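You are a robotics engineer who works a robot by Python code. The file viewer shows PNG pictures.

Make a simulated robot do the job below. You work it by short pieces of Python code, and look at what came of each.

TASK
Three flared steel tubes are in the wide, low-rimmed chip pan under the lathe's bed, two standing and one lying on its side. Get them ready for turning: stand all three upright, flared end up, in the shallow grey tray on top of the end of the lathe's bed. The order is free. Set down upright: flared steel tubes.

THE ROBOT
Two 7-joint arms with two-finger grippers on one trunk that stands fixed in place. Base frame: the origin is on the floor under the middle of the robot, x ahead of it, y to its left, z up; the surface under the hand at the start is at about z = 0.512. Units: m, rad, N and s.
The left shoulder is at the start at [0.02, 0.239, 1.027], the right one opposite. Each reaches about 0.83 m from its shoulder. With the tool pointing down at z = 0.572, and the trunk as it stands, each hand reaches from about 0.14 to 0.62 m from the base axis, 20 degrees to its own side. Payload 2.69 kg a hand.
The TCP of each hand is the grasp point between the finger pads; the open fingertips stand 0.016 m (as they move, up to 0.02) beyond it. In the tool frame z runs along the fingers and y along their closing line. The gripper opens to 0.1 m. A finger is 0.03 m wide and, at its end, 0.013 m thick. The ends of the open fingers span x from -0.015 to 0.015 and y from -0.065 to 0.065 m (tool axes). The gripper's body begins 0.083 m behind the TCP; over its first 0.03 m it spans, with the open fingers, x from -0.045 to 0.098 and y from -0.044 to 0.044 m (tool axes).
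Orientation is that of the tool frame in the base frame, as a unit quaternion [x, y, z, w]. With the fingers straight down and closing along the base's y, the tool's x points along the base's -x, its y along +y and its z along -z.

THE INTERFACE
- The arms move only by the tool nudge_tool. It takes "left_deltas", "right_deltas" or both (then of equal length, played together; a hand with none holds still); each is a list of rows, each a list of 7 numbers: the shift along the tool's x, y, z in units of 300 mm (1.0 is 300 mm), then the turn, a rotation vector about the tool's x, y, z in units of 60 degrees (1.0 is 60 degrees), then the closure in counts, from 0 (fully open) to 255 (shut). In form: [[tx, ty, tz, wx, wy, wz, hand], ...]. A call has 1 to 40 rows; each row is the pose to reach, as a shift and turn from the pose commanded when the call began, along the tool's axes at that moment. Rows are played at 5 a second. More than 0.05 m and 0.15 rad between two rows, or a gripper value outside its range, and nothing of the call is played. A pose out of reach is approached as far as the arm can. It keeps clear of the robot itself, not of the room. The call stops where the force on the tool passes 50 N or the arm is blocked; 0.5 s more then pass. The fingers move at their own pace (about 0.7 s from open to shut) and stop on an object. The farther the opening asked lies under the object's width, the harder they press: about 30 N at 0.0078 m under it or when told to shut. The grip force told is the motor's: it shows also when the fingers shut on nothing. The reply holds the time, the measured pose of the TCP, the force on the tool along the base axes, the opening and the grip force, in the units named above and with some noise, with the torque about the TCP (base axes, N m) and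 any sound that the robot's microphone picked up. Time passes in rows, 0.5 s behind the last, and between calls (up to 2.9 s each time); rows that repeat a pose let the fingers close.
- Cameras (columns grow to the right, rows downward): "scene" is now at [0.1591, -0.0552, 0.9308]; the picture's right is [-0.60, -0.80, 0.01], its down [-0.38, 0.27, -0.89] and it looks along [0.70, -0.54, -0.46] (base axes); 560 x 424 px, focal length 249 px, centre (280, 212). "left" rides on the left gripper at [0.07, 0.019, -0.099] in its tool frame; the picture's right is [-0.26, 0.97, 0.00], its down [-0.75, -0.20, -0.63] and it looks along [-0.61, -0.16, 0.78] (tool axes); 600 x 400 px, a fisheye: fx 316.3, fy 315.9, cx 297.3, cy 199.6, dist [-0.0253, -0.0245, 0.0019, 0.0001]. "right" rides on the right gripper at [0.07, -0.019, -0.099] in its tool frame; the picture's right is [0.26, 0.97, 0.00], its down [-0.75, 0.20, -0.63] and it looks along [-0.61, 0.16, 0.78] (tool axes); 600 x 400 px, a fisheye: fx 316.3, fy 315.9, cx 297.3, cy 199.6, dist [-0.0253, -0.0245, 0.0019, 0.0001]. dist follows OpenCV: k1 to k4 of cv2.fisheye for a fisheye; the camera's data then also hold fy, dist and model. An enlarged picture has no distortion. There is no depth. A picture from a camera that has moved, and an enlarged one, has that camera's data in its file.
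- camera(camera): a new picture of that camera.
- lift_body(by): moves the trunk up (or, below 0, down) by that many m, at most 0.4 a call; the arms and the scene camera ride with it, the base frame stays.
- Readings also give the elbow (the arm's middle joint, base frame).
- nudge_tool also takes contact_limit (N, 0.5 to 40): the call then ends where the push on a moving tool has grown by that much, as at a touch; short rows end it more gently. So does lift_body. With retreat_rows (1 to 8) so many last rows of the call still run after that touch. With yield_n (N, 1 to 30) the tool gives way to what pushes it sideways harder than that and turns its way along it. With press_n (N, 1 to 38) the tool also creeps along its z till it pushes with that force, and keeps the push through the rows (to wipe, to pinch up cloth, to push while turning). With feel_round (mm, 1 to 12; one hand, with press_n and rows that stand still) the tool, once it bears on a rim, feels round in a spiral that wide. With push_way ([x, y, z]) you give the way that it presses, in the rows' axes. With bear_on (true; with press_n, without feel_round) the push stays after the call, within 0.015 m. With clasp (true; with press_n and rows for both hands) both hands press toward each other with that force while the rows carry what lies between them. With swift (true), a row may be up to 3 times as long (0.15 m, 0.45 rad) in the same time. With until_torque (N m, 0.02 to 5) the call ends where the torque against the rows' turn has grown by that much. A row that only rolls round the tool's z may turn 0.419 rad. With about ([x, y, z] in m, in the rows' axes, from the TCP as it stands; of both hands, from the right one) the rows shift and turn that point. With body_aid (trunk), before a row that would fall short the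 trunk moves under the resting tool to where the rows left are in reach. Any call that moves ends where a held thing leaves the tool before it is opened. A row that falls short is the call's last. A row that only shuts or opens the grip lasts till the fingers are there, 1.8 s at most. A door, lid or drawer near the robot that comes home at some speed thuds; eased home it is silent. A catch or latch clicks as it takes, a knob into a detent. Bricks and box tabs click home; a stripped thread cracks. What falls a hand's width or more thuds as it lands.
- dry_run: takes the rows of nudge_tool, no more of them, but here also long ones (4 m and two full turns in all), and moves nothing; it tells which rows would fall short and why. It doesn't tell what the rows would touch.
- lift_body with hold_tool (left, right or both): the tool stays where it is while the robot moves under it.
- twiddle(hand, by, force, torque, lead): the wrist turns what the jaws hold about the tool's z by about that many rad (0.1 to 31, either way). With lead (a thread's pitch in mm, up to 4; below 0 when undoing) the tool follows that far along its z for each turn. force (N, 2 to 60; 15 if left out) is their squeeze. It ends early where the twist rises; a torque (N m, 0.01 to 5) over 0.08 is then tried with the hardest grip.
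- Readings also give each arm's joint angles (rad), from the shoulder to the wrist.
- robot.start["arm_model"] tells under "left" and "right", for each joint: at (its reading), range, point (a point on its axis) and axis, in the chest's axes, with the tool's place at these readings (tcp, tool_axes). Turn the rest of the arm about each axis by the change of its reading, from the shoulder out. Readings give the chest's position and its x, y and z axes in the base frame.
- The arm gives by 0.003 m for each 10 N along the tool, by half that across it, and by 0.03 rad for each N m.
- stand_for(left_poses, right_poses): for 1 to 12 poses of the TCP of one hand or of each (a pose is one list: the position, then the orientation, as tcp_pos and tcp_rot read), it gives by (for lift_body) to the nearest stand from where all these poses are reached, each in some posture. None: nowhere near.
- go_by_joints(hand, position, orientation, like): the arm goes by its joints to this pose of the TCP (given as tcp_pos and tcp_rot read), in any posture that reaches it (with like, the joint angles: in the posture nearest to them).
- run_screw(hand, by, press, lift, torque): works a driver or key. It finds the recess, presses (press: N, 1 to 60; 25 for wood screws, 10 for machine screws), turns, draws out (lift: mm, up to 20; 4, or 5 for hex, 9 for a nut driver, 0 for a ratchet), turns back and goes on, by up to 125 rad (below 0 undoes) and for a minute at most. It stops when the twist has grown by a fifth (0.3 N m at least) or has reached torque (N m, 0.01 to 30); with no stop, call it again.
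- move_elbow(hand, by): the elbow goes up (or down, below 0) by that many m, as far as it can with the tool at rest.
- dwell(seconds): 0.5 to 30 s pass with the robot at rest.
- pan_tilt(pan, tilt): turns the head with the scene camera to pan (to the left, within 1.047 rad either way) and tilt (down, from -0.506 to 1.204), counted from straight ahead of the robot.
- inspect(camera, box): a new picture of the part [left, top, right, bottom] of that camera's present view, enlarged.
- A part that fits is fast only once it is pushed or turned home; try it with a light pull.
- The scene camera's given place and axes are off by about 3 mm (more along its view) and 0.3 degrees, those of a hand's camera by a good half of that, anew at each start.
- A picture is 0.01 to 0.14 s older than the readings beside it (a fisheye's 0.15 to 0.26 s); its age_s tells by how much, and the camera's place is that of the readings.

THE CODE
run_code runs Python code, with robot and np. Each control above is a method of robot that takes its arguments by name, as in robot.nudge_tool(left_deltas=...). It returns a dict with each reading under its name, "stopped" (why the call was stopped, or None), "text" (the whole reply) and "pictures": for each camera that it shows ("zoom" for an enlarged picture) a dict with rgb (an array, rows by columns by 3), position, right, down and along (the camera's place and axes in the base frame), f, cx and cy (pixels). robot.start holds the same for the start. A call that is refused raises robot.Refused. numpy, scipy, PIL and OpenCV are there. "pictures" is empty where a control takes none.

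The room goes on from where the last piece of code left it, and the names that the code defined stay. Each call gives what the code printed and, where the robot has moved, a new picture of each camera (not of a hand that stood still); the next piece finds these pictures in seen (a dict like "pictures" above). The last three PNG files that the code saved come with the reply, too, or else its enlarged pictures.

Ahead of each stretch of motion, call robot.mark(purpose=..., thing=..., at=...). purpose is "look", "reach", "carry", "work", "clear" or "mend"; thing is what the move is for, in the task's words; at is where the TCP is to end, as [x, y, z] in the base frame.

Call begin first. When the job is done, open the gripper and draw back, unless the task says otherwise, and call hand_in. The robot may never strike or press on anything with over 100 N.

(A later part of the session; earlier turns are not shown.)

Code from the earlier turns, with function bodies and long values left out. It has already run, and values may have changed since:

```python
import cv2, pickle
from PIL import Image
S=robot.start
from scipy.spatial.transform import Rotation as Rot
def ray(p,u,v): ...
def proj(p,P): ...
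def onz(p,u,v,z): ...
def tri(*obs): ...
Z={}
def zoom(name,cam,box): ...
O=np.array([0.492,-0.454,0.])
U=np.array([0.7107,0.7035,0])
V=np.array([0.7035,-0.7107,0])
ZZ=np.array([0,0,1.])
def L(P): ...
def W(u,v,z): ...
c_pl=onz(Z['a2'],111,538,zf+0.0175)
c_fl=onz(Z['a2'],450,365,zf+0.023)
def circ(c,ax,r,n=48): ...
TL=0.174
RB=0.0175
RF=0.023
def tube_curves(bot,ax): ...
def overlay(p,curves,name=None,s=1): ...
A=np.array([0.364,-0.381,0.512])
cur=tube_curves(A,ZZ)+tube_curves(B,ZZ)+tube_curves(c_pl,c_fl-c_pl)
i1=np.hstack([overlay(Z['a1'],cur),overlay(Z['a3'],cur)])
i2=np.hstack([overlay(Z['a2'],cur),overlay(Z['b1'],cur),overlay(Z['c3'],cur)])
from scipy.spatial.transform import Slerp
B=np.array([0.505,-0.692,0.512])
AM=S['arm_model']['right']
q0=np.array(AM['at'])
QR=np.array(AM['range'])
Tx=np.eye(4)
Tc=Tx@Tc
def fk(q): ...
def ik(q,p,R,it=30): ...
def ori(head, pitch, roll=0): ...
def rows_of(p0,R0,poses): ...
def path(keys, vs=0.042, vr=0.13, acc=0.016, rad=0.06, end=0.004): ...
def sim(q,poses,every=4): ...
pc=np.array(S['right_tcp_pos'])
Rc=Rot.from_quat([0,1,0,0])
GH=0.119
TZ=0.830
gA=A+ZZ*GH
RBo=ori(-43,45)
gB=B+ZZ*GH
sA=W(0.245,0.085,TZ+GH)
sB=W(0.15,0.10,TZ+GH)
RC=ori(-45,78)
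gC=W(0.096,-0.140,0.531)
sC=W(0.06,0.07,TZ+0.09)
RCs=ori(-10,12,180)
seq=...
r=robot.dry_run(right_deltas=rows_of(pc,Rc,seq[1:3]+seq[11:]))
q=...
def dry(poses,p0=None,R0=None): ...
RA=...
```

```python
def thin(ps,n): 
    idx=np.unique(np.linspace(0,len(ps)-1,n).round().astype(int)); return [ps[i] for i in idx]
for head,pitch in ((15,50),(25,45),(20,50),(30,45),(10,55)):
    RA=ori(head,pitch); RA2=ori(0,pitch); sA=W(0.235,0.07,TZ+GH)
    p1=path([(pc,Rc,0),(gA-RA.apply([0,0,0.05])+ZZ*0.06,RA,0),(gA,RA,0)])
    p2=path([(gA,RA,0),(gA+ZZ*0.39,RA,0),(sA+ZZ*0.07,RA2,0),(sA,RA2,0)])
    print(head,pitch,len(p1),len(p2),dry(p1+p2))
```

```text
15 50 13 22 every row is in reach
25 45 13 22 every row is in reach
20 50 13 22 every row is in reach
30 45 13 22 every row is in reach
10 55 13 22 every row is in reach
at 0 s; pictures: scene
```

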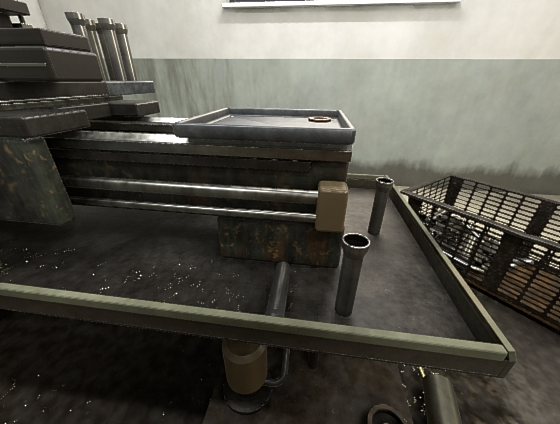

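```python
BOX={'bed':([-0.032,-0.032,0.5],[1.2,0.30,0.80]),'trayfloor':([-0.032,-0.032,0.8],[0.335,0.295,0.830]),
 'rimF':([-0.032,-0.032,0.8],[0.335,-0.015,0.857]),'rimR':([-0.032,-0.032,0.8],[-0.015,0.295,0.857]),'rimL':([0.315,-0.032,0.8],[0.335,0.295,0.857]),
 'block':([-0.028,-0.06,0.65],[0.032,0,0.748]),'rods':([0,-0.057,0.66],[1.2,0,0.745]),
 'panF':([-0.28,-0.249,0.49],[1.2,-0.225,0.576]),'panR':([-0.28,-0.249,0.49],[-0.252,0.58,0.576]),'floor':([-0.28,-0.249,0.49],[1.2,0.58,0.512])}
def grid(xs,ys,zs): return np.array([[x,y,z] for x in xs for y in ys for z in zs])
def handpts(w):
    f=grid([-0.015,0.015],[-w/2-0.016,-w/2,w/2,w/2+0.016],np.linspace(-0.08,0.018,8))
    b=grid(np.linspace(-0.045,0.098,8),np.linspace(-0.05,0.05,5),[-0.083,-0.10,-0.125])
    wr=np.array([[0.055*np.cos(t),0.055*np.sin(t),z] for t in np.linspace(0,6.28,12) for z in np.linspace(-0.26,-0.12,6)])
    return np.vstack([f,b,wr])
def tubepts(bot,ax): 
    ax=np.array(ax)/np.linalg.norm(ax)
    return np.array([q for h in np.linspace(0,TL,9) for q in circ(np.array(bot)+ax*h,ax,RF if h>TL-0.025 else RB,12)])
def clear(poses,tubes={},held=None,wfix=None):
    best={}
    for i,(p,R,g) in enumerate(poses):
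        w=wfix or max(0.1*(1-g/255),0.035)
        for tag,pts in (('hand',handpts(w)),('held',held)):
            if pts is None: continue
            X=R.apply(pts)+p; Lx=np.c_[(X-O)@U,(X-O)@V,X[:,2]]
            for n,(lo,hi) in BOX.items():
                dd=np.maximum(np.array(lo)-Lx,Lx-np.array(hi)); d=(np.linalg.norm(np.maximum(dd,0),axis=1)+np.minimum(dd.max(1),0)).min()
                if d<best.get((tag,n),(0.05,))[0]: best[(tag,n)]=(round(float(d),3),i)
            for n,b in tubes.items():
                dr=np.linalg.norm(X[:,:2]-b[:2],axis=1)-RF; dz=X[:,2]-(b[2]+TL); d=np.hypot(np.maximum(dr,0),np.maximum(dz,0)).min()
                if d<best.get((tag,n),(0.05,))[0]: best[(tag,n)]=(round(float(d),3),i)
    print('clear',len(poses),best)
last=S
def meas(): return np.array(last['right_tcp_pos']),Rot.from_quat(last['right_tcp_rot'])
pc,Rc=meas()
def go(poses,**kw):
    global last,pc,Rc
    r=robot.nudge_tool(right_deltas=rows_of(pc,Rc,poses),**kw); last=r
    pc,Rc=poses[-1][0],poses[-1][1]
    p,R=meas()
    print('stopped',r['stopped'],'t',r['clock'],'p',p,'err',p-pc,'rot err',(R*Rc.inv()).as_rotvec(),'\n F',r['right_force'],'T',r['right_ft_torque'],'w',r['right_gripper_width'],'ff',r['right_finger_force'],'q',r['right_joint angles'],'elb',r['right_elbow'])
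    if r['stopped']: print(r['text'])
    return r
RA=ori(20,48); GH=0.117; gA=A+ZZ*GH
preA=gA-RA.apply([0,0,0.06])
p1=path([(pc,Rc,0),(preA+ZZ*0.08-RA.apply([0,0,0.01]),RA,40),(preA,RA,40)])
clear(p1+[(gA,RA,40)],{'A':A,'B':B}); t=dry(p1+[(gA,RA,40)]); print(t)
if 'every row' in t:
    robot.mark(purpose='reach',thing='near standing flared steel tube',at=gA.tolist())
    r=go(p1); print(r['text'])
```

```text
clear 13 {('hand', 'A'): (0.019, 12), ('hand', 'bed'): (0.049, 12), ('hand', 'block'): (0.034, 12), ('hand', 'panF'): (0.043, 12)}
every row is in reach
stopped None t 3.8 p [ 0.3259 -0.3931  0.6721] err [-0.0004  0.0016 -0.0015] rot err [-0.      0.0022 -0.0023] 
 F [-0.2, -0.2, -0.5] T [-0.01, 0.02, -0.04] w 0.0836 ff 0.1 q [1.768, 0.237, -0.627, 2.231, 2.26, -1.44, -3.047] elb [0.3287, -0.3315, 1.0667]
clock: 3.8
left_tcp_pos: [0.4584, -0.0224, 1.1526]
left_tcp_rot: [0.0, 1.0, 0.001, -0.001]
left_force: [0.3, -0.2, -0.1]
left_ft_torque: [-0.01, -0.02, 0.01]
left_gripper_width: 0.1
left_finger_force: 0.1
left_joint angles: [2.611, -0.281, 0.545, 0.789, -0.07, -1.749, 0.59]
left_elbow: [0.1941, 0.1361, 1.2785]
right_tcp_pos: [0.3259, -0.3931, 0.6721]
right_tcp_rot: [-0.161, 0.92, 0.062, 0.352]
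right_force: [-0.2, -0.2, -0.5]
right_ft_torque: [-0.01, 0.02, -0.04]
right_gripper_width: 0.0836
right_finger_force: 0.1
right_joint angles: [1.768, 0.237, -0.627, 2.231, 2.26, -1.44, -3.047]
right_elbow: [0.3287, -0.3315, 1.0667]
right joints allow a turn about the tool's z of: [6.283, -0.698]
trunk travel left (down, up): [-0.254, 0.436]
chest position: [0.0171, -0.0003, 1.0284]
chest axes: [[0.9999, 0.0003, -0.0172], [-0.0003, 1.0, -0.0001], [0.0172, 0.0001, 0.9999]]
head pan, tilt: [-0.648, 0.469]
at 4 s; pictures: scene, right
```

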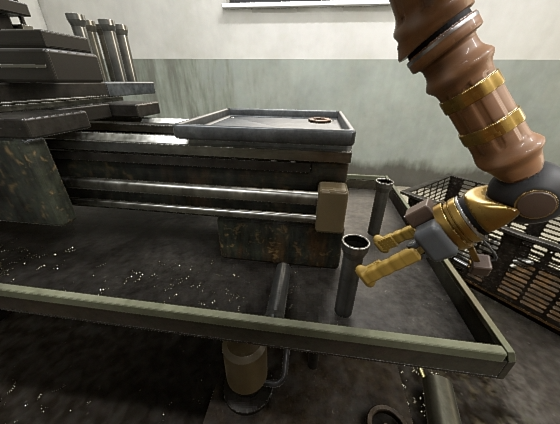

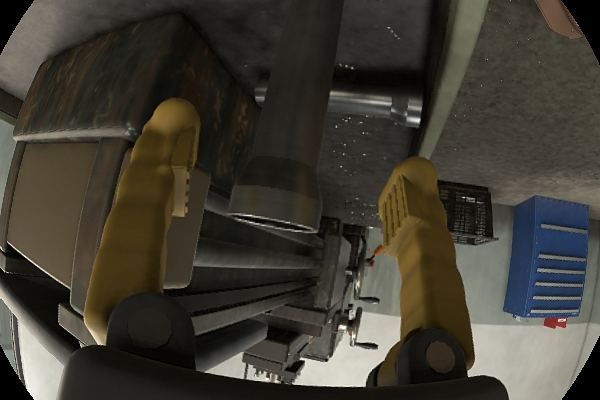

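```python
H1=seen['right']; SC1=seen['scene']
zoom('d1','right',[200,60,440,260])
cur=tube_curves(A,ZZ)+tube_curves(c_pl,c_fl-c_pl)
overlay(Z['d1'],cur,'o1.png',2)
print(dry([(gA,RA,40),(gA+ZZ*0.2,RA,255),(gA+ZZ*0.39,RA,255),(W(0.235,0.07,1.02),ori(0,48),255),(W(0.235,0.07,0.947),ori(0,48),255)]))
```

```text
d1 (600, 600, 3) 683.4 235.8 406.4 None
every row is in reach
at 4 s; pictures: scene, d1.png, o1.png
```

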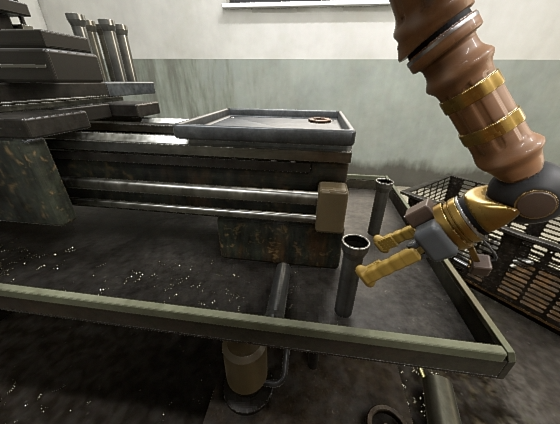

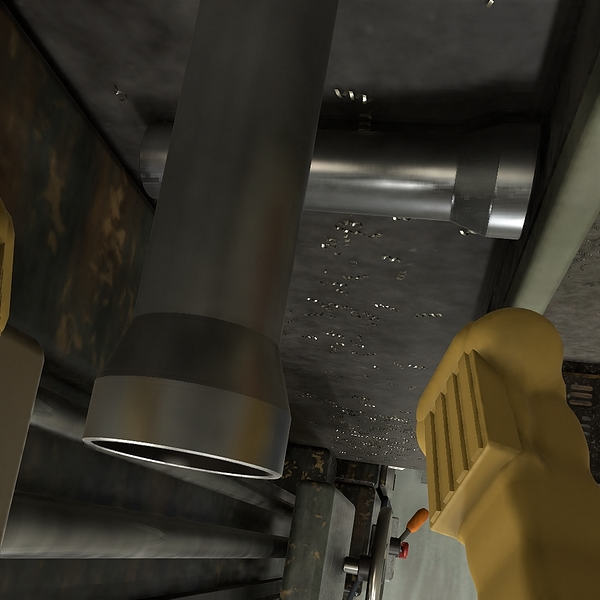

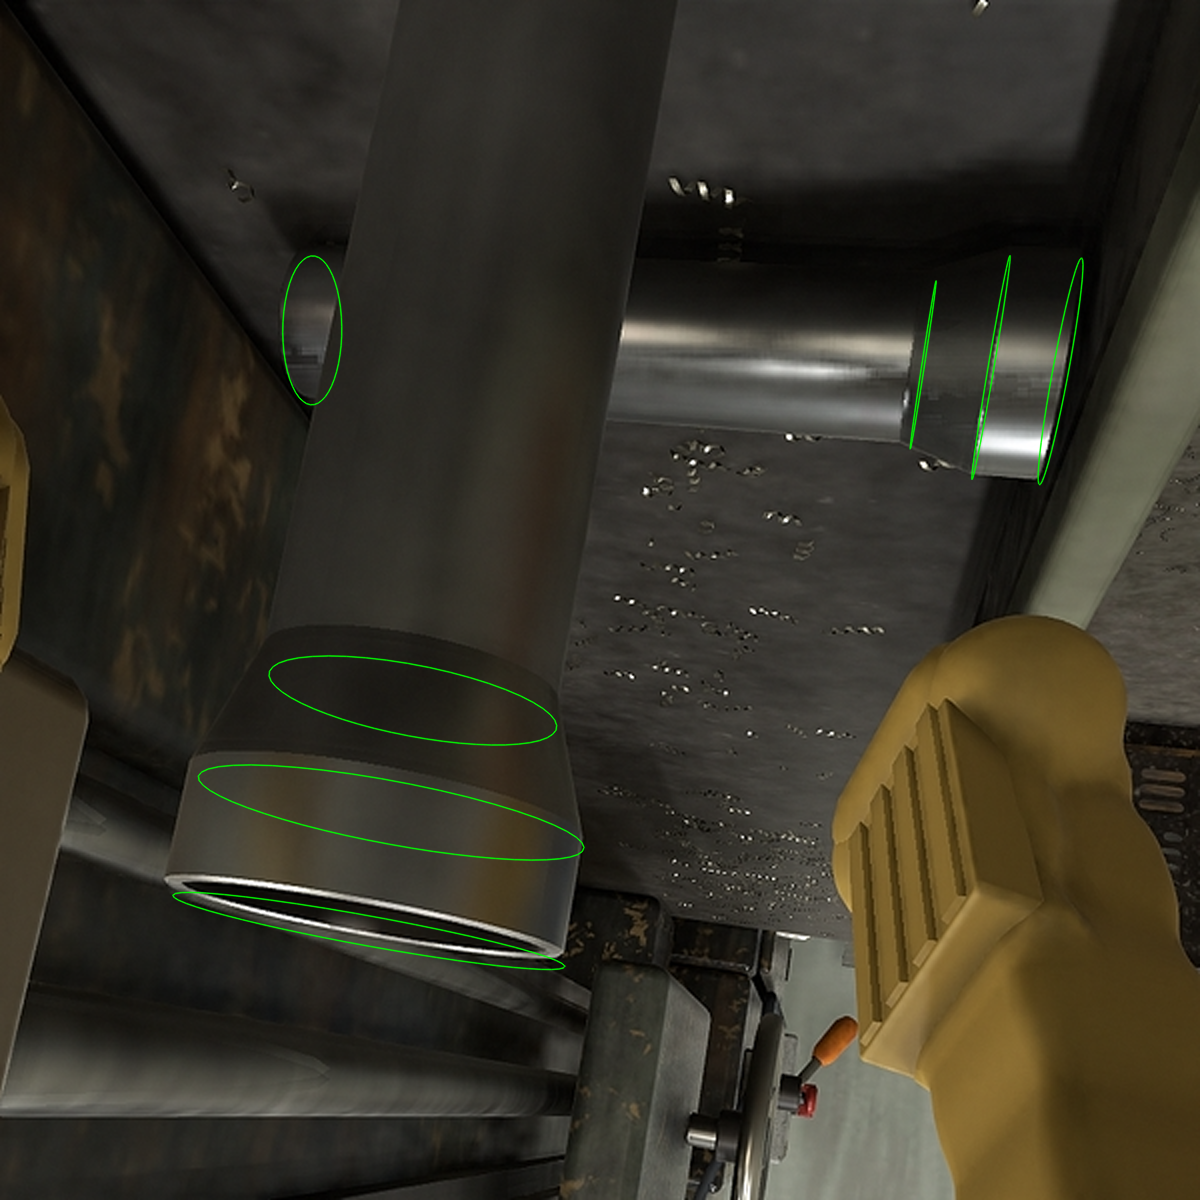

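```python
TL=0.173
A=np.array([0.3635,-0.3816,0.512]); GH=0.115; gA=A+ZZ*GH
pc,Rc=meas()
ps=path([(pc,Rc,40),(gA,RA,40)],vs=0.025,acc=0.012)
ps+=[(gA,RA,40),(gA,RA,255)]
robot.mark(purpose='reach',thing='near standing flared steel tube',at=gA.tolist())
r=go(ps)
```

```text
stopped None t 6.4 p [ 0.3623 -0.3825  0.6273] err [-0.0012 -0.0009  0.0003] rot err [-0.0029 -0.0047  0.0025] 
 F [0.8, 0.6, 1.9] T [0.02, -0.03, 0.01] w 0.0358 ff 29.3 q [1.63, 0.117, -0.583, 2.072, 2.4, -1.424, -2.915] elb [0.3396, -0.2918, 1.0227]
at 6 s; pictures: scene, right
```

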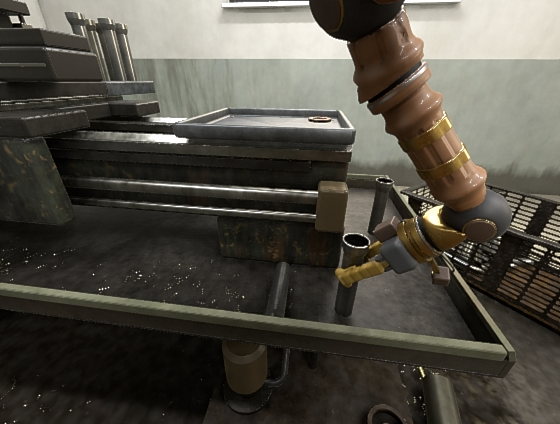

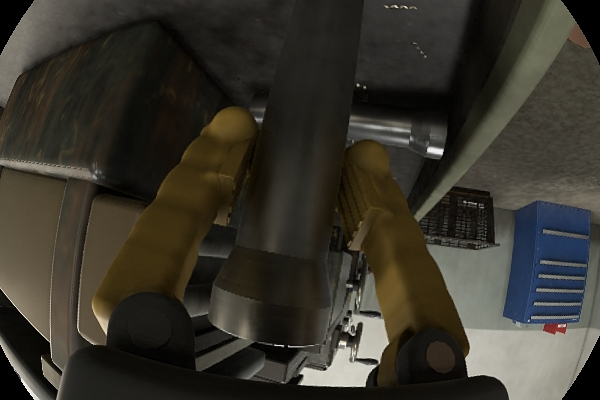

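```python
G1=seen['right']
pm,Rm=meas(); heldA=Rm.inv().apply(tubepts(A,ZZ)-pm); ghA=pm[2]-0.512
pc,Rc=pm,Rm
RA2=Rot.from_rotvec([0,0,np.radians(-20)])*Rm
tA=W(0.24,0.075,TZ); sA=tA+ZZ*ghA
ps=path([(pc,Rc,255),(pc+ZZ*0.10,Rc,255),(np.r_[pc[:2]+[0.01,0.015],1.015],Rc,255),(np.r_[sA[:2]-[0.02,0.002],1.015],RA2,255),(sA+ZZ*0.035,RA2,255),(sA+ZZ*0.012,RA2,255)],rad=0.08)
clear(ps[2:],{'B':B},heldA); t=dry(ps); print(t)
if 'every row' in t:
    robot.mark(purpose='carry',thing='near standing flared steel tube',at=sA.tolist())
    r=go(ps)
```

```text
clear 19 {('hand', 'block'): (0.042, 0), ('held', 'rimF'): (0.043, 12), ('held', 'trayfloor'): (0.012, 18), ('held', 'bed'): (0.042, 18)}
every row is in reach
stopped None t 11.1 p [ 0.715  -0.3414  0.9582] err [-0.0003 -0.0029  0.0009] rot err [ 0.0062  0.0063 -0.0018] 
 F [-0.1, -0.3, -2.5] T [-0.02, 0.02, 0.01] w 0.0358 ff 29.5 q [2.145, -0.178, -0.728, 1.122, 1.302, -0.717, -0.897] elb [0.3005, -0.2003, 1.181]
at 11 s; pictures: scene, right
```

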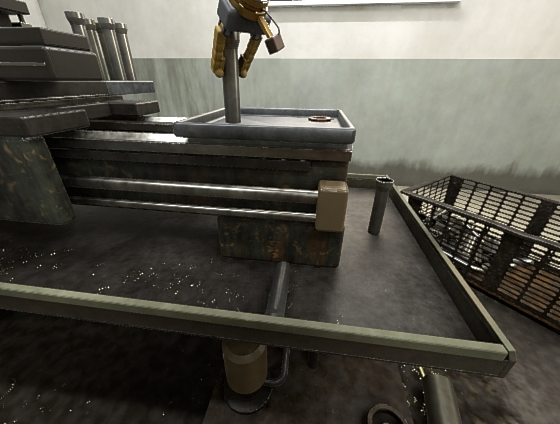

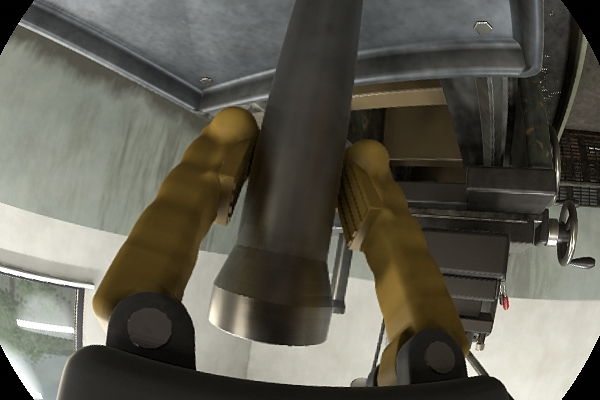

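```python
pc,Rc=meas()
tgt=np.r_[pc[:2],sA[2]-0.006]
n=6; ps=[(pc+(tgt-pc)*(k+1)/n,Slerp([0,1],Rot.concatenate([Rc,RA2]))(min(1,(k+1)/2)),255) for k in range(n)]
robot.mark(purpose='carry',thing='near standing flared steel tube',at=[pc[0],pc[1],sA[2]])
r=go(ps,contact_limit=3.0)
zoom('e1','scene',[180,20,300,140])
```

```text
stopped stopped in row 5 (right hand): the force on the tool changed by as much as was asked; the commanded pose now lies on the row's line, as far along as the tool got t 12.7 p [ 0.7154 -0.3406  0.949 ] err [0.0004 0.0008 0.0097] rot err [-0.002   0.0044 -0.0028] 
 F [-0.4, -0.4, -0.9] T [-0.06, -0.01, 0.02] w 0.0358 ff 30.0 q [2.138, -0.176, -0.709, 1.133, 1.309, -0.688, -0.92] elb [0.3064, -0.2014, 1.1801]
clock: 12.7
left_tcp_pos: [0.4586, -0.0225, 1.1526]
left_tcp_rot: [0.0, 1.0, 0.001, -0.002]
left_force: [0.3, -0.2, 0.9]
left_ft_torque: [-0.02, -0.02, -0.05]
left_gripper_width: 0.1
left_finger_force: 0.0
left_joint angles: [2.609, -0.286, 0.534, 0.77, -0.061, -1.765, 0.586]
left_elbow: [0.1982, 0.1347, 1.2743]
right_tcp_pos: [0.7154, -0.3406, 0.949]
right_tcp_rot: [-0.001, 0.934, -0.003, 0.358]
right_force: [-0.4, -0.4, -0.9]
right_ft_torque: [-0.06, -0.01, 0.02]
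right_gripper_width: 0.0358
right_finger_force: 30.0
right_joint angles: [2.138, -0.176, -0.709, 1.133, 1.309, -0.688, -0.92]
right_elbow: [0.3064, -0.2014, 1.1801]
right joints allow a turn about the tool's z of: [3.84, -2.269]
trunk travel left (down, up): [-0.253, 0.437]
chest position: [0.0176, 0.0004, 1.0271]
chest axes: [[0.9998, 0.0, -0.0175], [0.0, 1.0, 0.0001], [0.0175, -0.0001, 0.9998]]
head pan, tilt: [-0.648, 0.469]
stopped in row 5 (right hand): the force on the tool changed by as much as was asked; the commanded pose now lies on the row's line, as far along as the tool got
e1 (424, 560, 3) 878.6 421.3 678.4 None
at 13 s; pictures: scene, right, e1.png
```

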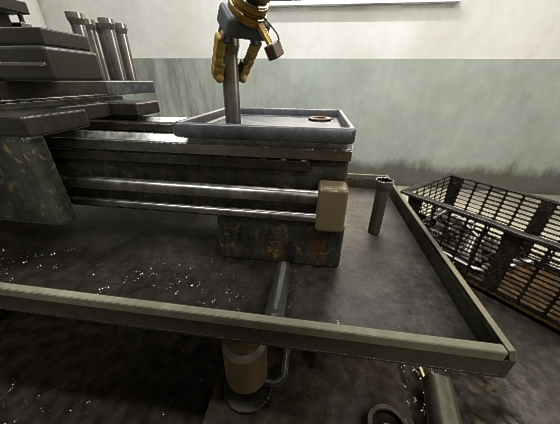

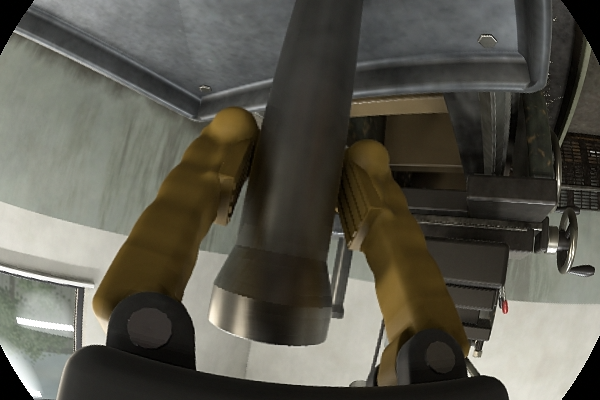

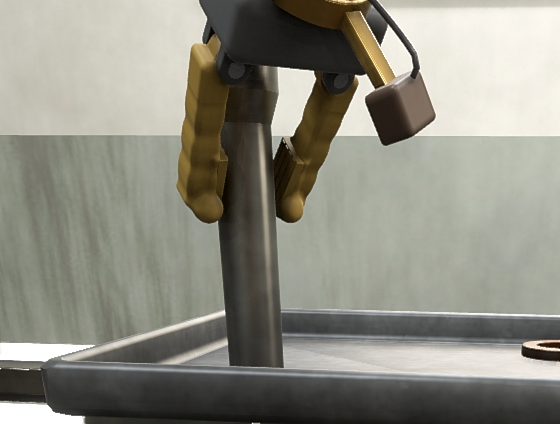

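```python
zoom('e2','right',[440,0,560,90])
pm,Rm=meas(); bot=pm+Rm.apply(heldA[:11].mean(0)); print('bottom',bot)
overlay(Z['e1'],tube_curves(bot,ZZ),'o1.png',2)
print(tri((seen['right'],487,39.5),(Z['c1'],500,339),(Z['b3'],533,277)))
```

```text
e2 (600, 600, 3) 537.0 -276.3 739.2 None
bottom [ 0.7163 -0.3404  0.8337]
(array([ 0.7051, -0.2419,  0.8324]), [0.0004, 0.0009, 0.0005])
at 13 s; pictures: e2.png, o1.png
```

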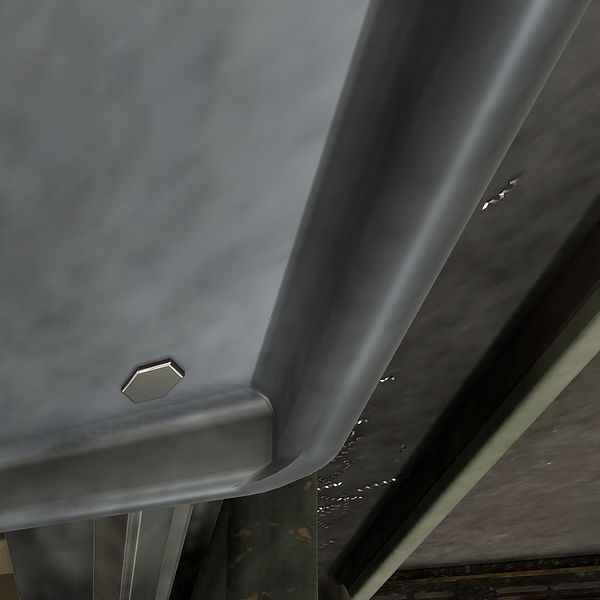

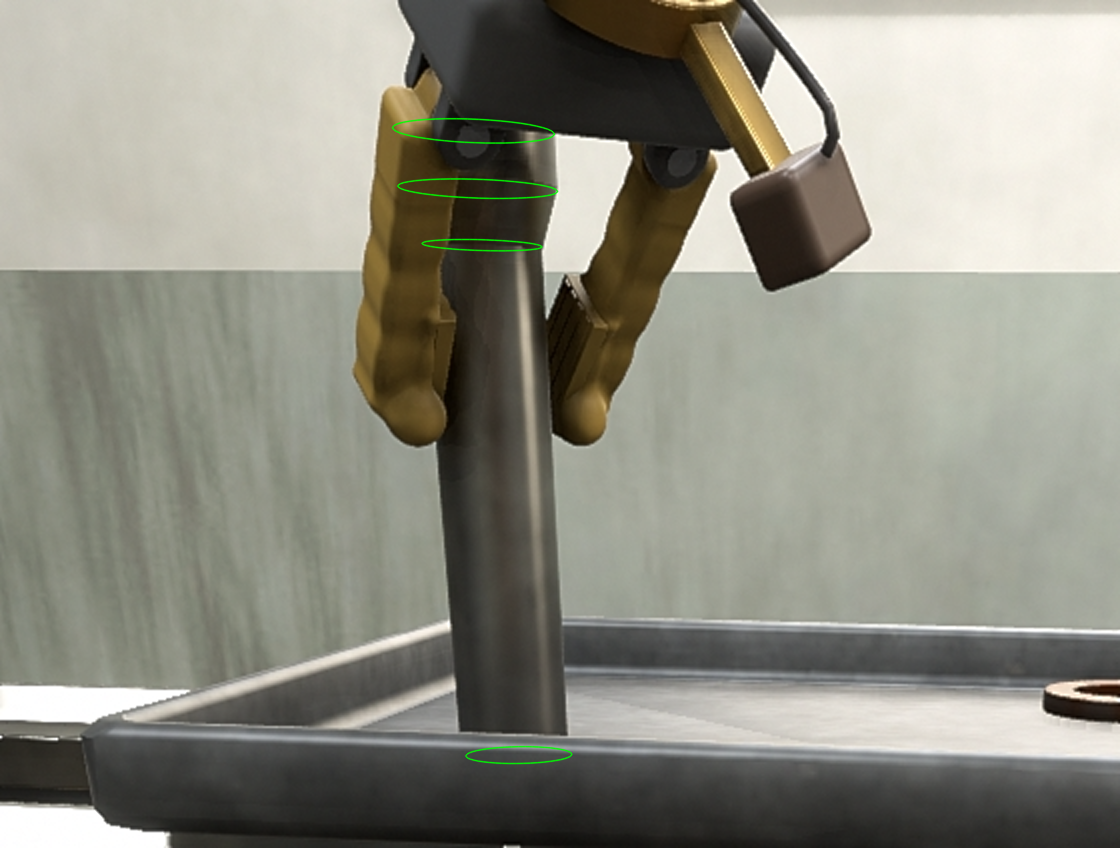

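```python
TZ=0.8325; tA=np.r_[bot[:2],TZ]
pc,Rc=meas()
RBo=ori(-28,45); gB=B+ZZ*0.115; preB=gB-RBo.apply([0,0,0.065])
back=pc-Rc.apply([0,0,0.075])
k=[(pc,Rc,40),(back,Rc,40),(W(0.05,0.02,0.99),ori(-10,47),40),(W(-0.175,0.085,0.93),RBo,40),(preB+ZZ*0.06,RBo,40),(preB,RBo,40)]
p1=[(pc,Rc,40)]+path(k[:2],vs=0.035,end=0.025); 
allp=path(k,rad=0.05)
clear(allp[1:],{'A':tA,'B':B}); t=dry(allp+[(gB,RBo,40)]); print(t)
for p,R,g in allp: print(L(p).round(3))
```

```text
clear 19 {('hand', 'A'): (0.019, 0), ('hand', 'B'): (0.025, 18)}
every row is in reach
[0.233 0.071 0.958]
[0.22  0.058 0.978]
[0.192 0.041 1.001]
[0.152 0.034 1.   ]
[0.112 0.028 0.996]
[0.07  0.023 0.992]
[0.03  0.026 0.985]
[-0.009  0.037  0.974]
[-0.048  0.048  0.964]
[-0.086  0.059  0.954]
[-0.125  0.071  0.943]
[-0.162  0.082  0.93 ]
[-0.174  0.094  0.894]
[-0.174  0.104  0.854]
[-0.173  0.114  0.813]
[-0.173  0.124  0.774]
[-0.172  0.132  0.734]
[-0.172  0.134  0.703]
[-0.172  0.134  0.682]
[-0.172  0.134  0.673]
at 13 s; pictures: scene
```

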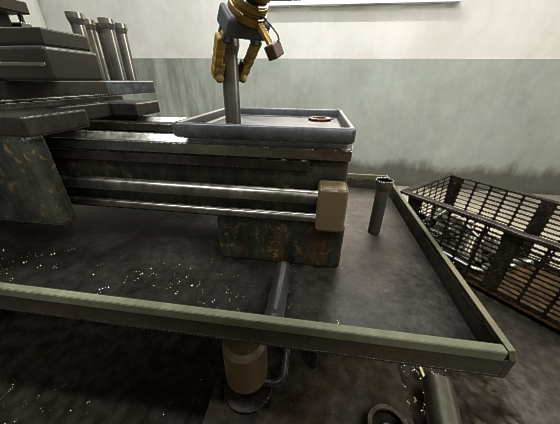

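```python
robot.mark(purpose='clear',thing='near standing flared steel tube',at=back.tolist())
r=go([(pc,Rc,40)]+path(k[:2],vs=0.035,end=0.012))
if not r['stopped'] and r['right_gripper_width']>0.07:
    ps=path(k[1:],rad=0.06); clear(ps,{'A':tA,'B':B})
    robot.mark(purpose='reach',thing='far standing flared steel tube',at=gB.tolist())
    r=go(ps)
    zoom('f1','right',[180,20,440,280])
    overlay(Z['f1'],tube_curves(B,ZZ),'o1.png',2)
```

```text
stopped None t 14.6 p [ 0.6648 -0.3391  1.0051] err [-0.0005  0.0011  0.0003] rot err [ 0.0012 -0.0063  0.0026] 
 F [-0.1, 0.8, -0.1] T [-0.01, 0.0, -0.01] w 0.0839 ff 0.0 q [2.356, -0.232, -0.681, 1.381, 1.3, -0.714, -1.016] elb [0.258, -0.1833, 1.2348]
clear 19 {('hand', 'A'): (0.028, 0), ('hand', 'B'): (0.025, 18)}
stopped None t 19.7 p [ 0.4683 -0.6718  0.6703] err [ 0.0039 -0.0014 -0.0027] rot err [ 0.0005 -0.0083  0.0021] 
 F [0.3, 0.1, -0.6] T [-0.03, 0.06, 0.01] w 0.0839 ff 0.0 q [1.768, 0.548, -0.593, 1.374, 2.377, -0.67, -2.22] elb [0.2839, -0.4214, 1.0573]
f1 (600, 600, 3) 587.8 265.3 427.4 None
at 20 s; pictures: scene, right, f1.png, o1.png
```

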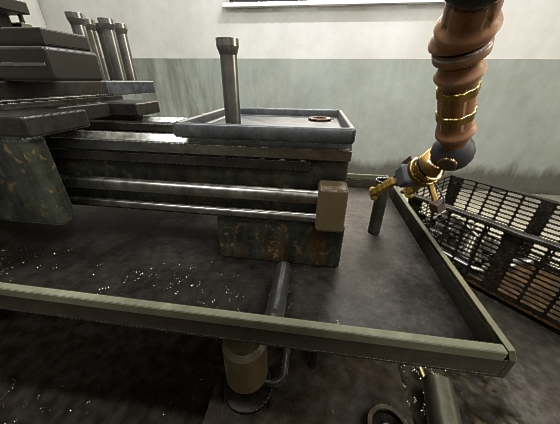

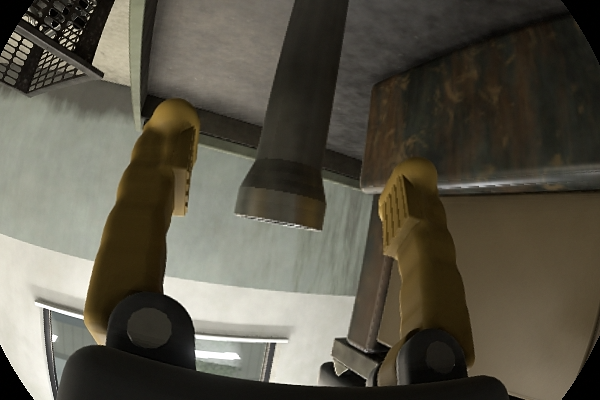

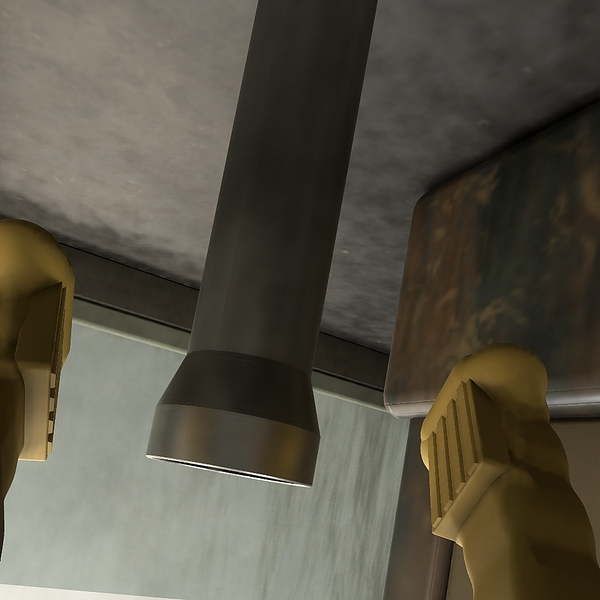

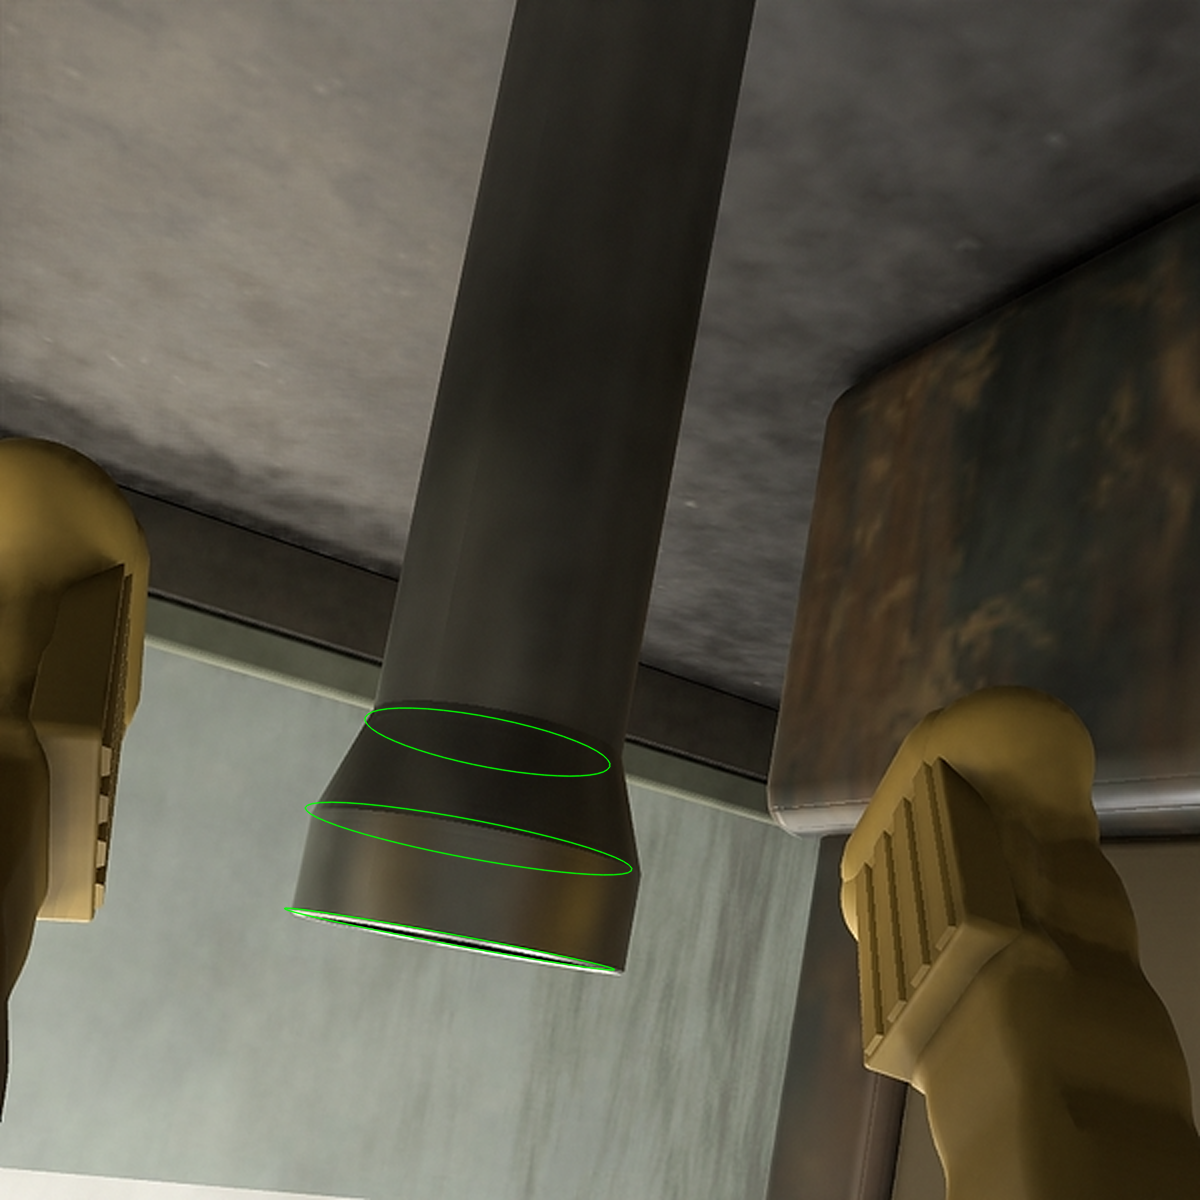

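```python
B=np.array([0.5055,-0.691,0.512]); gB=B+ZZ*0.115
pc,Rc=meas()
ps=path([(pc,Rc,40),(gB,RBo,40)],vs=0.025,acc=0.012)
ps+=[(gB,RBo,40),(gB,RBo,255)]
robot.mark(purpose='reach',thing='far standing flared steel tube',at=gB.tolist())
r=go(ps)
pm,Rm=meas(); heldB=Rm.inv().apply(tubepts(B,ZZ)-pm); ghB=pm[2]-0.512
RB2=Rot.from_rotvec([0,0,np.radians(6)])*Rm
tB=W(0.14,0.135,TZ); sB=tB+ZZ*ghB
kB=[(pm,Rm,255),(pm+ZZ*0.10,Rm,255),(pm*[1,1,0]+0.025*U-0.015*V+ZZ*1.015,Rm,255),(sB*[1,1,0]-0.02*U+ZZ*1.015,RB2,255),(sB+ZZ*0.035,RB2,255),(sB+ZZ*0.010,RB2,255)]
ps=path(kB,rad=0.08)
clear(ps[2:],{'A':tA},heldB,wfix=0.06); print(dry(ps,pm,Rm))
```

```text
stopped None t 22.3 p [ 0.506  -0.6902  0.627 ] err [0.0005 0.0008 0.    ] rot err [-0.0017  0.0026 -0.0024] 
 F [-0.2, -0.9, 1.7] T [-0.04, -0.01, 0.0] w 0.0357 ff 30.1 q [1.548, 0.602, -0.454, 1.012, 2.253, -0.517, -2.033] elb [0.2787, -0.4315, 0.994]
clear 17 {('held', 'rimR'): (0.043, 9), ('hand', 'A'): (0.045, 15), ('held', 'trayfloor'): (0.013, 16), ('held', 'bed'): (0.042, 16)}
every row is in reach
at 22 s; pictures: scene, right
```

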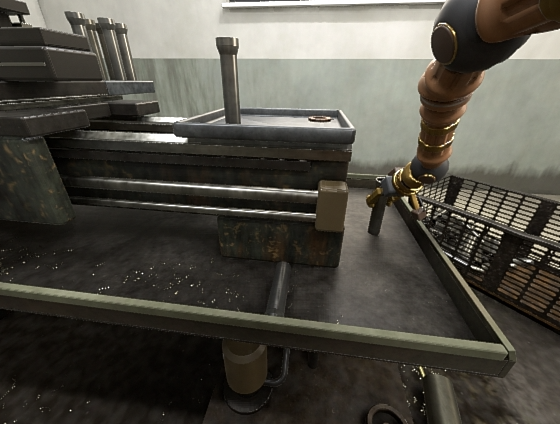

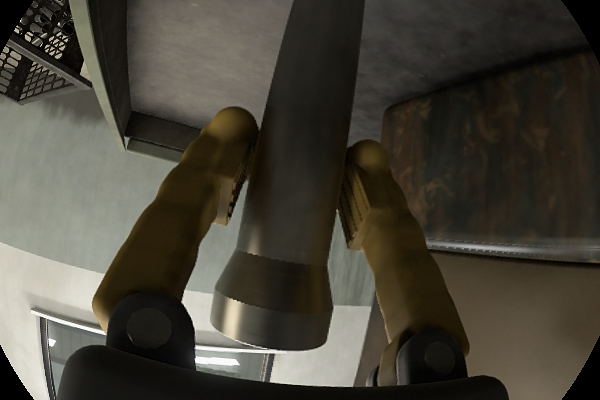

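```python
pc,Rc=pm,Rm
robot.mark(purpose='carry',thing='far standing flared steel tube',at=sB.tolist())
r=go(ps)
pm,Rm=meas(); bot=pm+Rm.apply(heldB[:11].mean(0)); print('bottom',bot,L(bot))
zoom('e1','scene',[200,20,330,140])
overlay(Z['e1'],tube_curves(bot,ZZ),'o1.png',2)
```

```text
stopped None t 26.7 p [ 0.6847 -0.4503  0.9587] err [-0.0018  0.0012  0.0012] rot err [0.0043 0.0011 0.0038] 
 F [0.1, 0.5, -2.5] T [0.05, 0.02, 0.05] w 0.0357 ff 29.7 q [2.122, -0.154, -0.869, 1.225, 1.33, -0.581, -0.698] elb [0.3059, -0.2115, 1.1795]
bottom [ 0.6842 -0.4507  0.8437] [0.1389 0.1328 0.8437]
e1 (424, 560, 3) 878.6 333.0 678.4 None
at 27 s; pictures: scene, right, e1.png, o1.png
```

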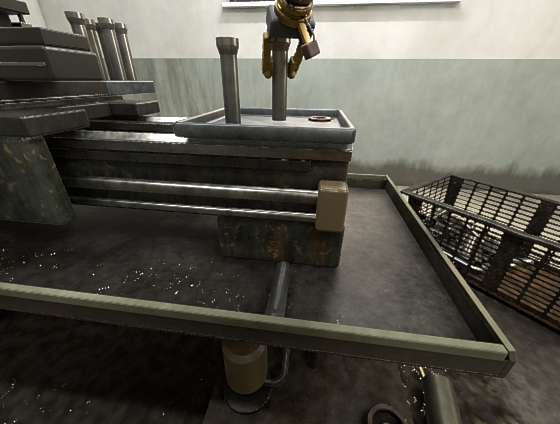

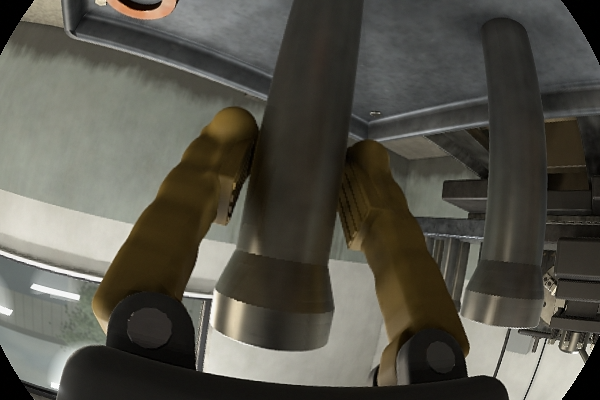

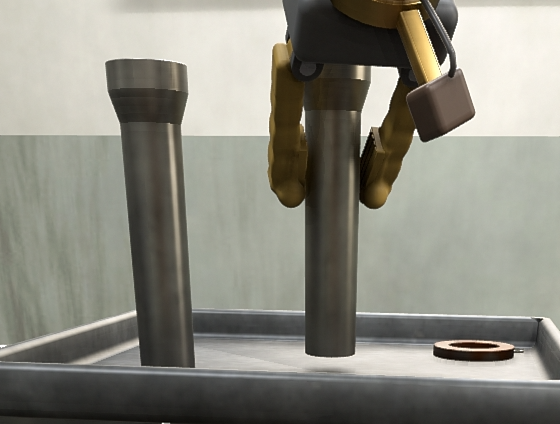

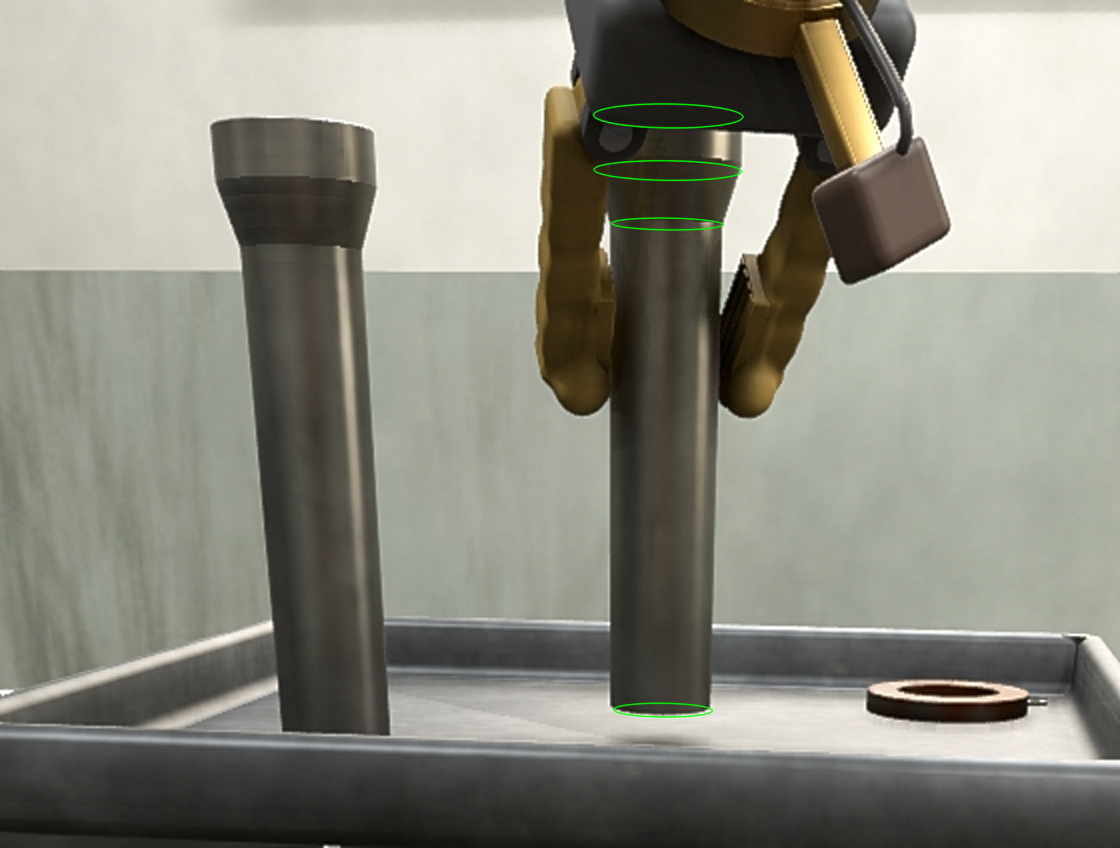

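```python
pc,Rc=meas()
tgt=np.r_[pc[:2],sB[2]-0.006]
n=6; ps=[(pc+(tgt-pc)*(k+1)/n,Slerp([0,1],Rot.concatenate([Rc,RB2]))(min(1,(k+1)/2)),255) for k in range(n)]
robot.mark(purpose='carry',thing='far standing flared steel tube',at=[pc[0],pc[1],sB[2]])
r=go(ps,contact_limit=3.0)
pm,Rm=meas(); bot=pm+Rm.apply(heldB[:11].mean(0)); print('bottom',bot,L(bot)); tB=np.r_[bot[:2],TZ]
zoom('e1','scene',[200,20,330,140])
```

```text
stopped stopped in row 6 (right hand): the force on the tool changed by as much as was asked; the commanded pose now lies on the row's line, as far along as the tool got t 28.4 p [ 0.6857 -0.4494  0.9468] err [0.001  0.0009 0.0053] rot err [-0.0009 -0.0032 -0.0069] 
 F [0.1, 0.1, -2.8] T [-0.02, -0.03, -0.03] w 0.0357 ff 29.5 q [2.112, -0.154, -0.85, 1.234, 1.339, -0.546, -0.707] elb [0.3056, -0.2124, 1.1766]
clock: 28.4
left_tcp_pos: [0.4586, -0.0225, 1.1526]
left_tcp_rot: [0.0, 1.0, 0.001, -0.002]
left_force: [0.4, 0.1, -0.4]
left_ft_torque: [0.04, 0.01, 0.01]
left_gripper_width: 0.1
left_finger_force: 0.0
left_joint angles: [2.609, -0.286, 0.534, 0.77, -0.061, -1.765, 0.586]
left_elbow: [0.1982, 0.1347, 1.2743]
right_tcp_pos: [0.6857, -0.4494, 0.9468]
right_tcp_rot: [0.18, 0.906, -0.076, 0.376]
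right_force: [0.1, 0.1, -2.8]
right_ft_torque: [-0.02, -0.03, -0.03]
right_gripper_width: 0.0357
right_finger_force: 29.5
right_joint angles: [2.112, -0.154, -0.85, 1.234, 1.339, -0.546, -0.707]
right_elbow: [0.3056, -0.2124, 1.1766]
right joints allow a turn about the tool's z of: [3.665, -3.84]
trunk travel left (down, up): [-0.253, 0.437]
chest position: [0.0176, 0.0004, 1.0271]
chest axes: [[0.9998, 0.0001, -0.0175], [-0.0001, 1.0, 0.0001], [0.0175, -0.0001, 0.9998]]
head pan, tilt: [-0.648, 0.469]
stopped in row 6 (right hand): the force on the tool changed by as much as was asked; the commanded pose now lies on the row's line, as far along as the tool got
bottom [ 0.6856 -0.4504  0.8318] [0.1402 0.1336 0.8318]
e1 (424, 560, 3) 878.6 333.0 678.4 None
at 28 s; pictures: scene, right, e1.png
```

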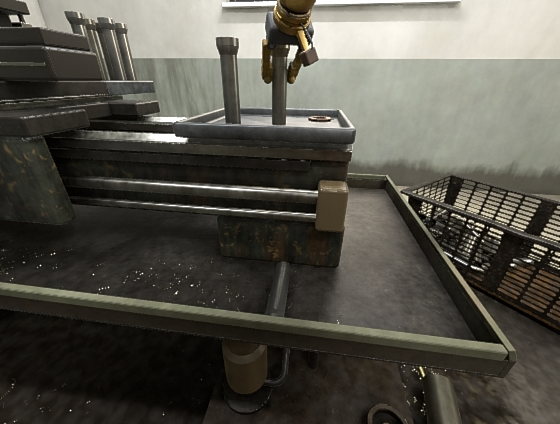

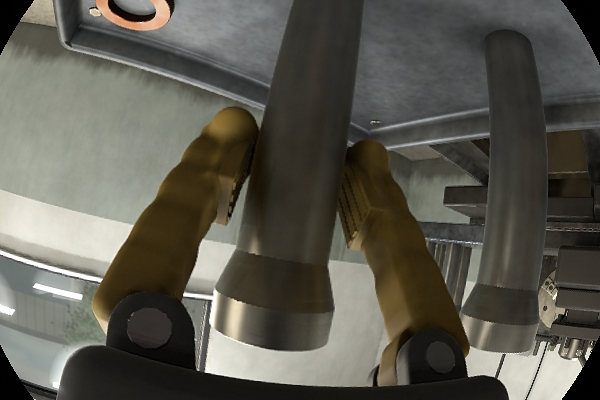

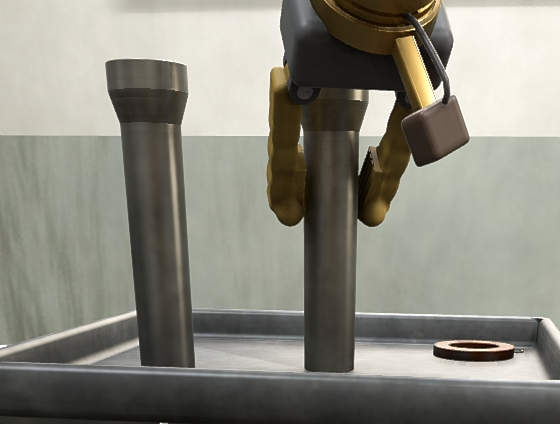

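```python
# pad extent from the earlier hand picture
Rh=Rot.from_quat([-0.161,0.92,0.062,0.352]); ph=np.array([0.3259,-0.3931,0.6721])
for px in [(470,350),(490,448),(437,533),(426,425)]:
    o,d=ray(Z['d1'],*px); o=Rh.inv().apply(o-ph); d=Rh.inv().apply(d); print(px,o+d*(0.0418-o[1])/d[1])
print('stain',[L(onz(Z['c1'],*px,0.832)).round(3) for px in [(268,178),(372,195),(320,222),(300,165)]])
axC=(c_fl-c_pl)/np.linalg.norm(c_fl-c_pl)
headC=np.degrees(np.arctan2(-axC[1],-axC[0])); print('head',headC)
def planC(pitch,psi,spot,show=False):
    RC=ori(headC,pitch); gC=c_pl+axC*0.100; gC=gC+ZZ*0.003
    held=RC.inv().apply(tubepts(c_pl,axC)-gC); a_t=RC.inv().apply(axC); b_t=RC.inv().apply(c_pl-gC)
    R1=ori(psi,90-pitch,180); a=R1.apply(a_t); w=np.cross(a,ZZ); R1=Rot.from_rotvec(w/np.linalg.norm(w)*np.arcsin(np.linalg.norm(w)))*R1
    sC=W(*spot,TZ)-R1.apply(b_t)
    sl=Slerp([0,1],Rot.concatenate([RC,R1]))
    k=[(gC,RC,255),(gC+ZZ*0.075+V*0.002,RC,255),(W(0.085,-0.175,0.70),sl(0.25),255),(W(0.07,-0.155,0.86),sl(0.65),255),(W(spot[0],-0.10,0.995),sl(0.92),255),(sC*[1,1,0]-0.02*V+ZZ*0.995,R1,255),(sC+ZZ*0.03,R1,255),(sC+ZZ*0.010,R1,255)]
    return RC,gC,held,R1,sC,k
pc,Rc=meas(); back=pc-Rc.apply([0,0,0.075])
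for pitch,psi in ((80,0),(80,15),(80,30)):
    RC,gC,heldC,R1,sC,kC=planC(pitch,psi,(0.07,0.045))
    preC=gC+ZZ*0.075
    kr=[(back,Rc,40),(W(0.10,-0.13,0.96),ori(-35,68),60),(W(0.096,-0.16,0.78),RC,70),(preC,RC,70)]
    p1=path(kr); p2=path(kC,rad=0.05)
    print(pitch,psi,np.degrees((RC.inv()*R1).magnitude()))
    clear(p1+[(gC,RC,70)],{'A':tA,'B':tB}); clear(p2[2:],{'A':tA,'B':tB},heldC,wfix=0.08)
    print(dry([(back,Rc,40)]+thin(p1,12)+[(gC,RC,70)]+thin(p2,25)+[(sC-R1.apply([0,0,0.08]),R1,0)]))
```

```text
(470, 350) [0.0137 0.0418 0.006 ]
(490, 448) [ 0.0086  0.0418 -0.0155]
(437, 533) [-0.0121  0.0418 -0.0165]
(426, 425) [-0.0054  0.0418  0.0062]
stain [array([0.032, 0.057, 0.832]), array([0.083, 0.003, 0.832]), array([0.089, 0.052, 0.832]), array([0.033, 0.03 , 0.832])]
head -44.62299437032455
80 0 148.3513842985928
clear 17 {('hand', 'A'): (0.035, 0), ('hand', 'B'): (0.033, 0), ('hand', 'panF'): (0.027, 16), ('hand', 'floor'): (0.003, 16)}
clear 25 {('held', 'bed'): (0.018, 0), ('held', 'rods'): (0.008, 2), ('held', 'panF'): (0.015, 0), ('held', 'block'): (0.022, 3), ('held', 'rimF'): (0.037, 21), ('held', 'trayfloor'): (0.012, 24)}
every row is in reach
80 15 138.15674089651972
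clear 17 {('hand', 'A'): (0.035, 0), ('hand', 'B'): (0.033, 0), ('hand', 'panF'): (0.027, 16), ('hand', 'floor'): (0.003, 16)}
clear 24 {('held', 'bed'): (0.018, 0), ('held', 'rods'): (0.009, 2), ('held', 'panF'): (0.014, 0), ('held', 'block'): (0.024, 3), ('held', 'rimF'): (0.037, 20), ('held', 'trayfloor'): (0.013, 23)}
every row is in reach
80 30 128.38067569408653
clear 17 {('hand', 'A'): (0.035, 0), ('hand', 'B'): (0.033, 0), ('hand', 'panF'): (0.027, 16), ('hand', 'floor'): (0.003, 16)}
clear 23 {('held', 'bed'): (0.018, 0), ('held', 'rods'): (0.009, 2), ('held', 'panF'): (0.014, 0), ('held', 'block'): (0.025, 7), ('held', 'rimF'): (0.037, 19), ('held', 'trayfloor'): (0.012, 22)}
every row is in reach
at 28 s; pictures: scene
```

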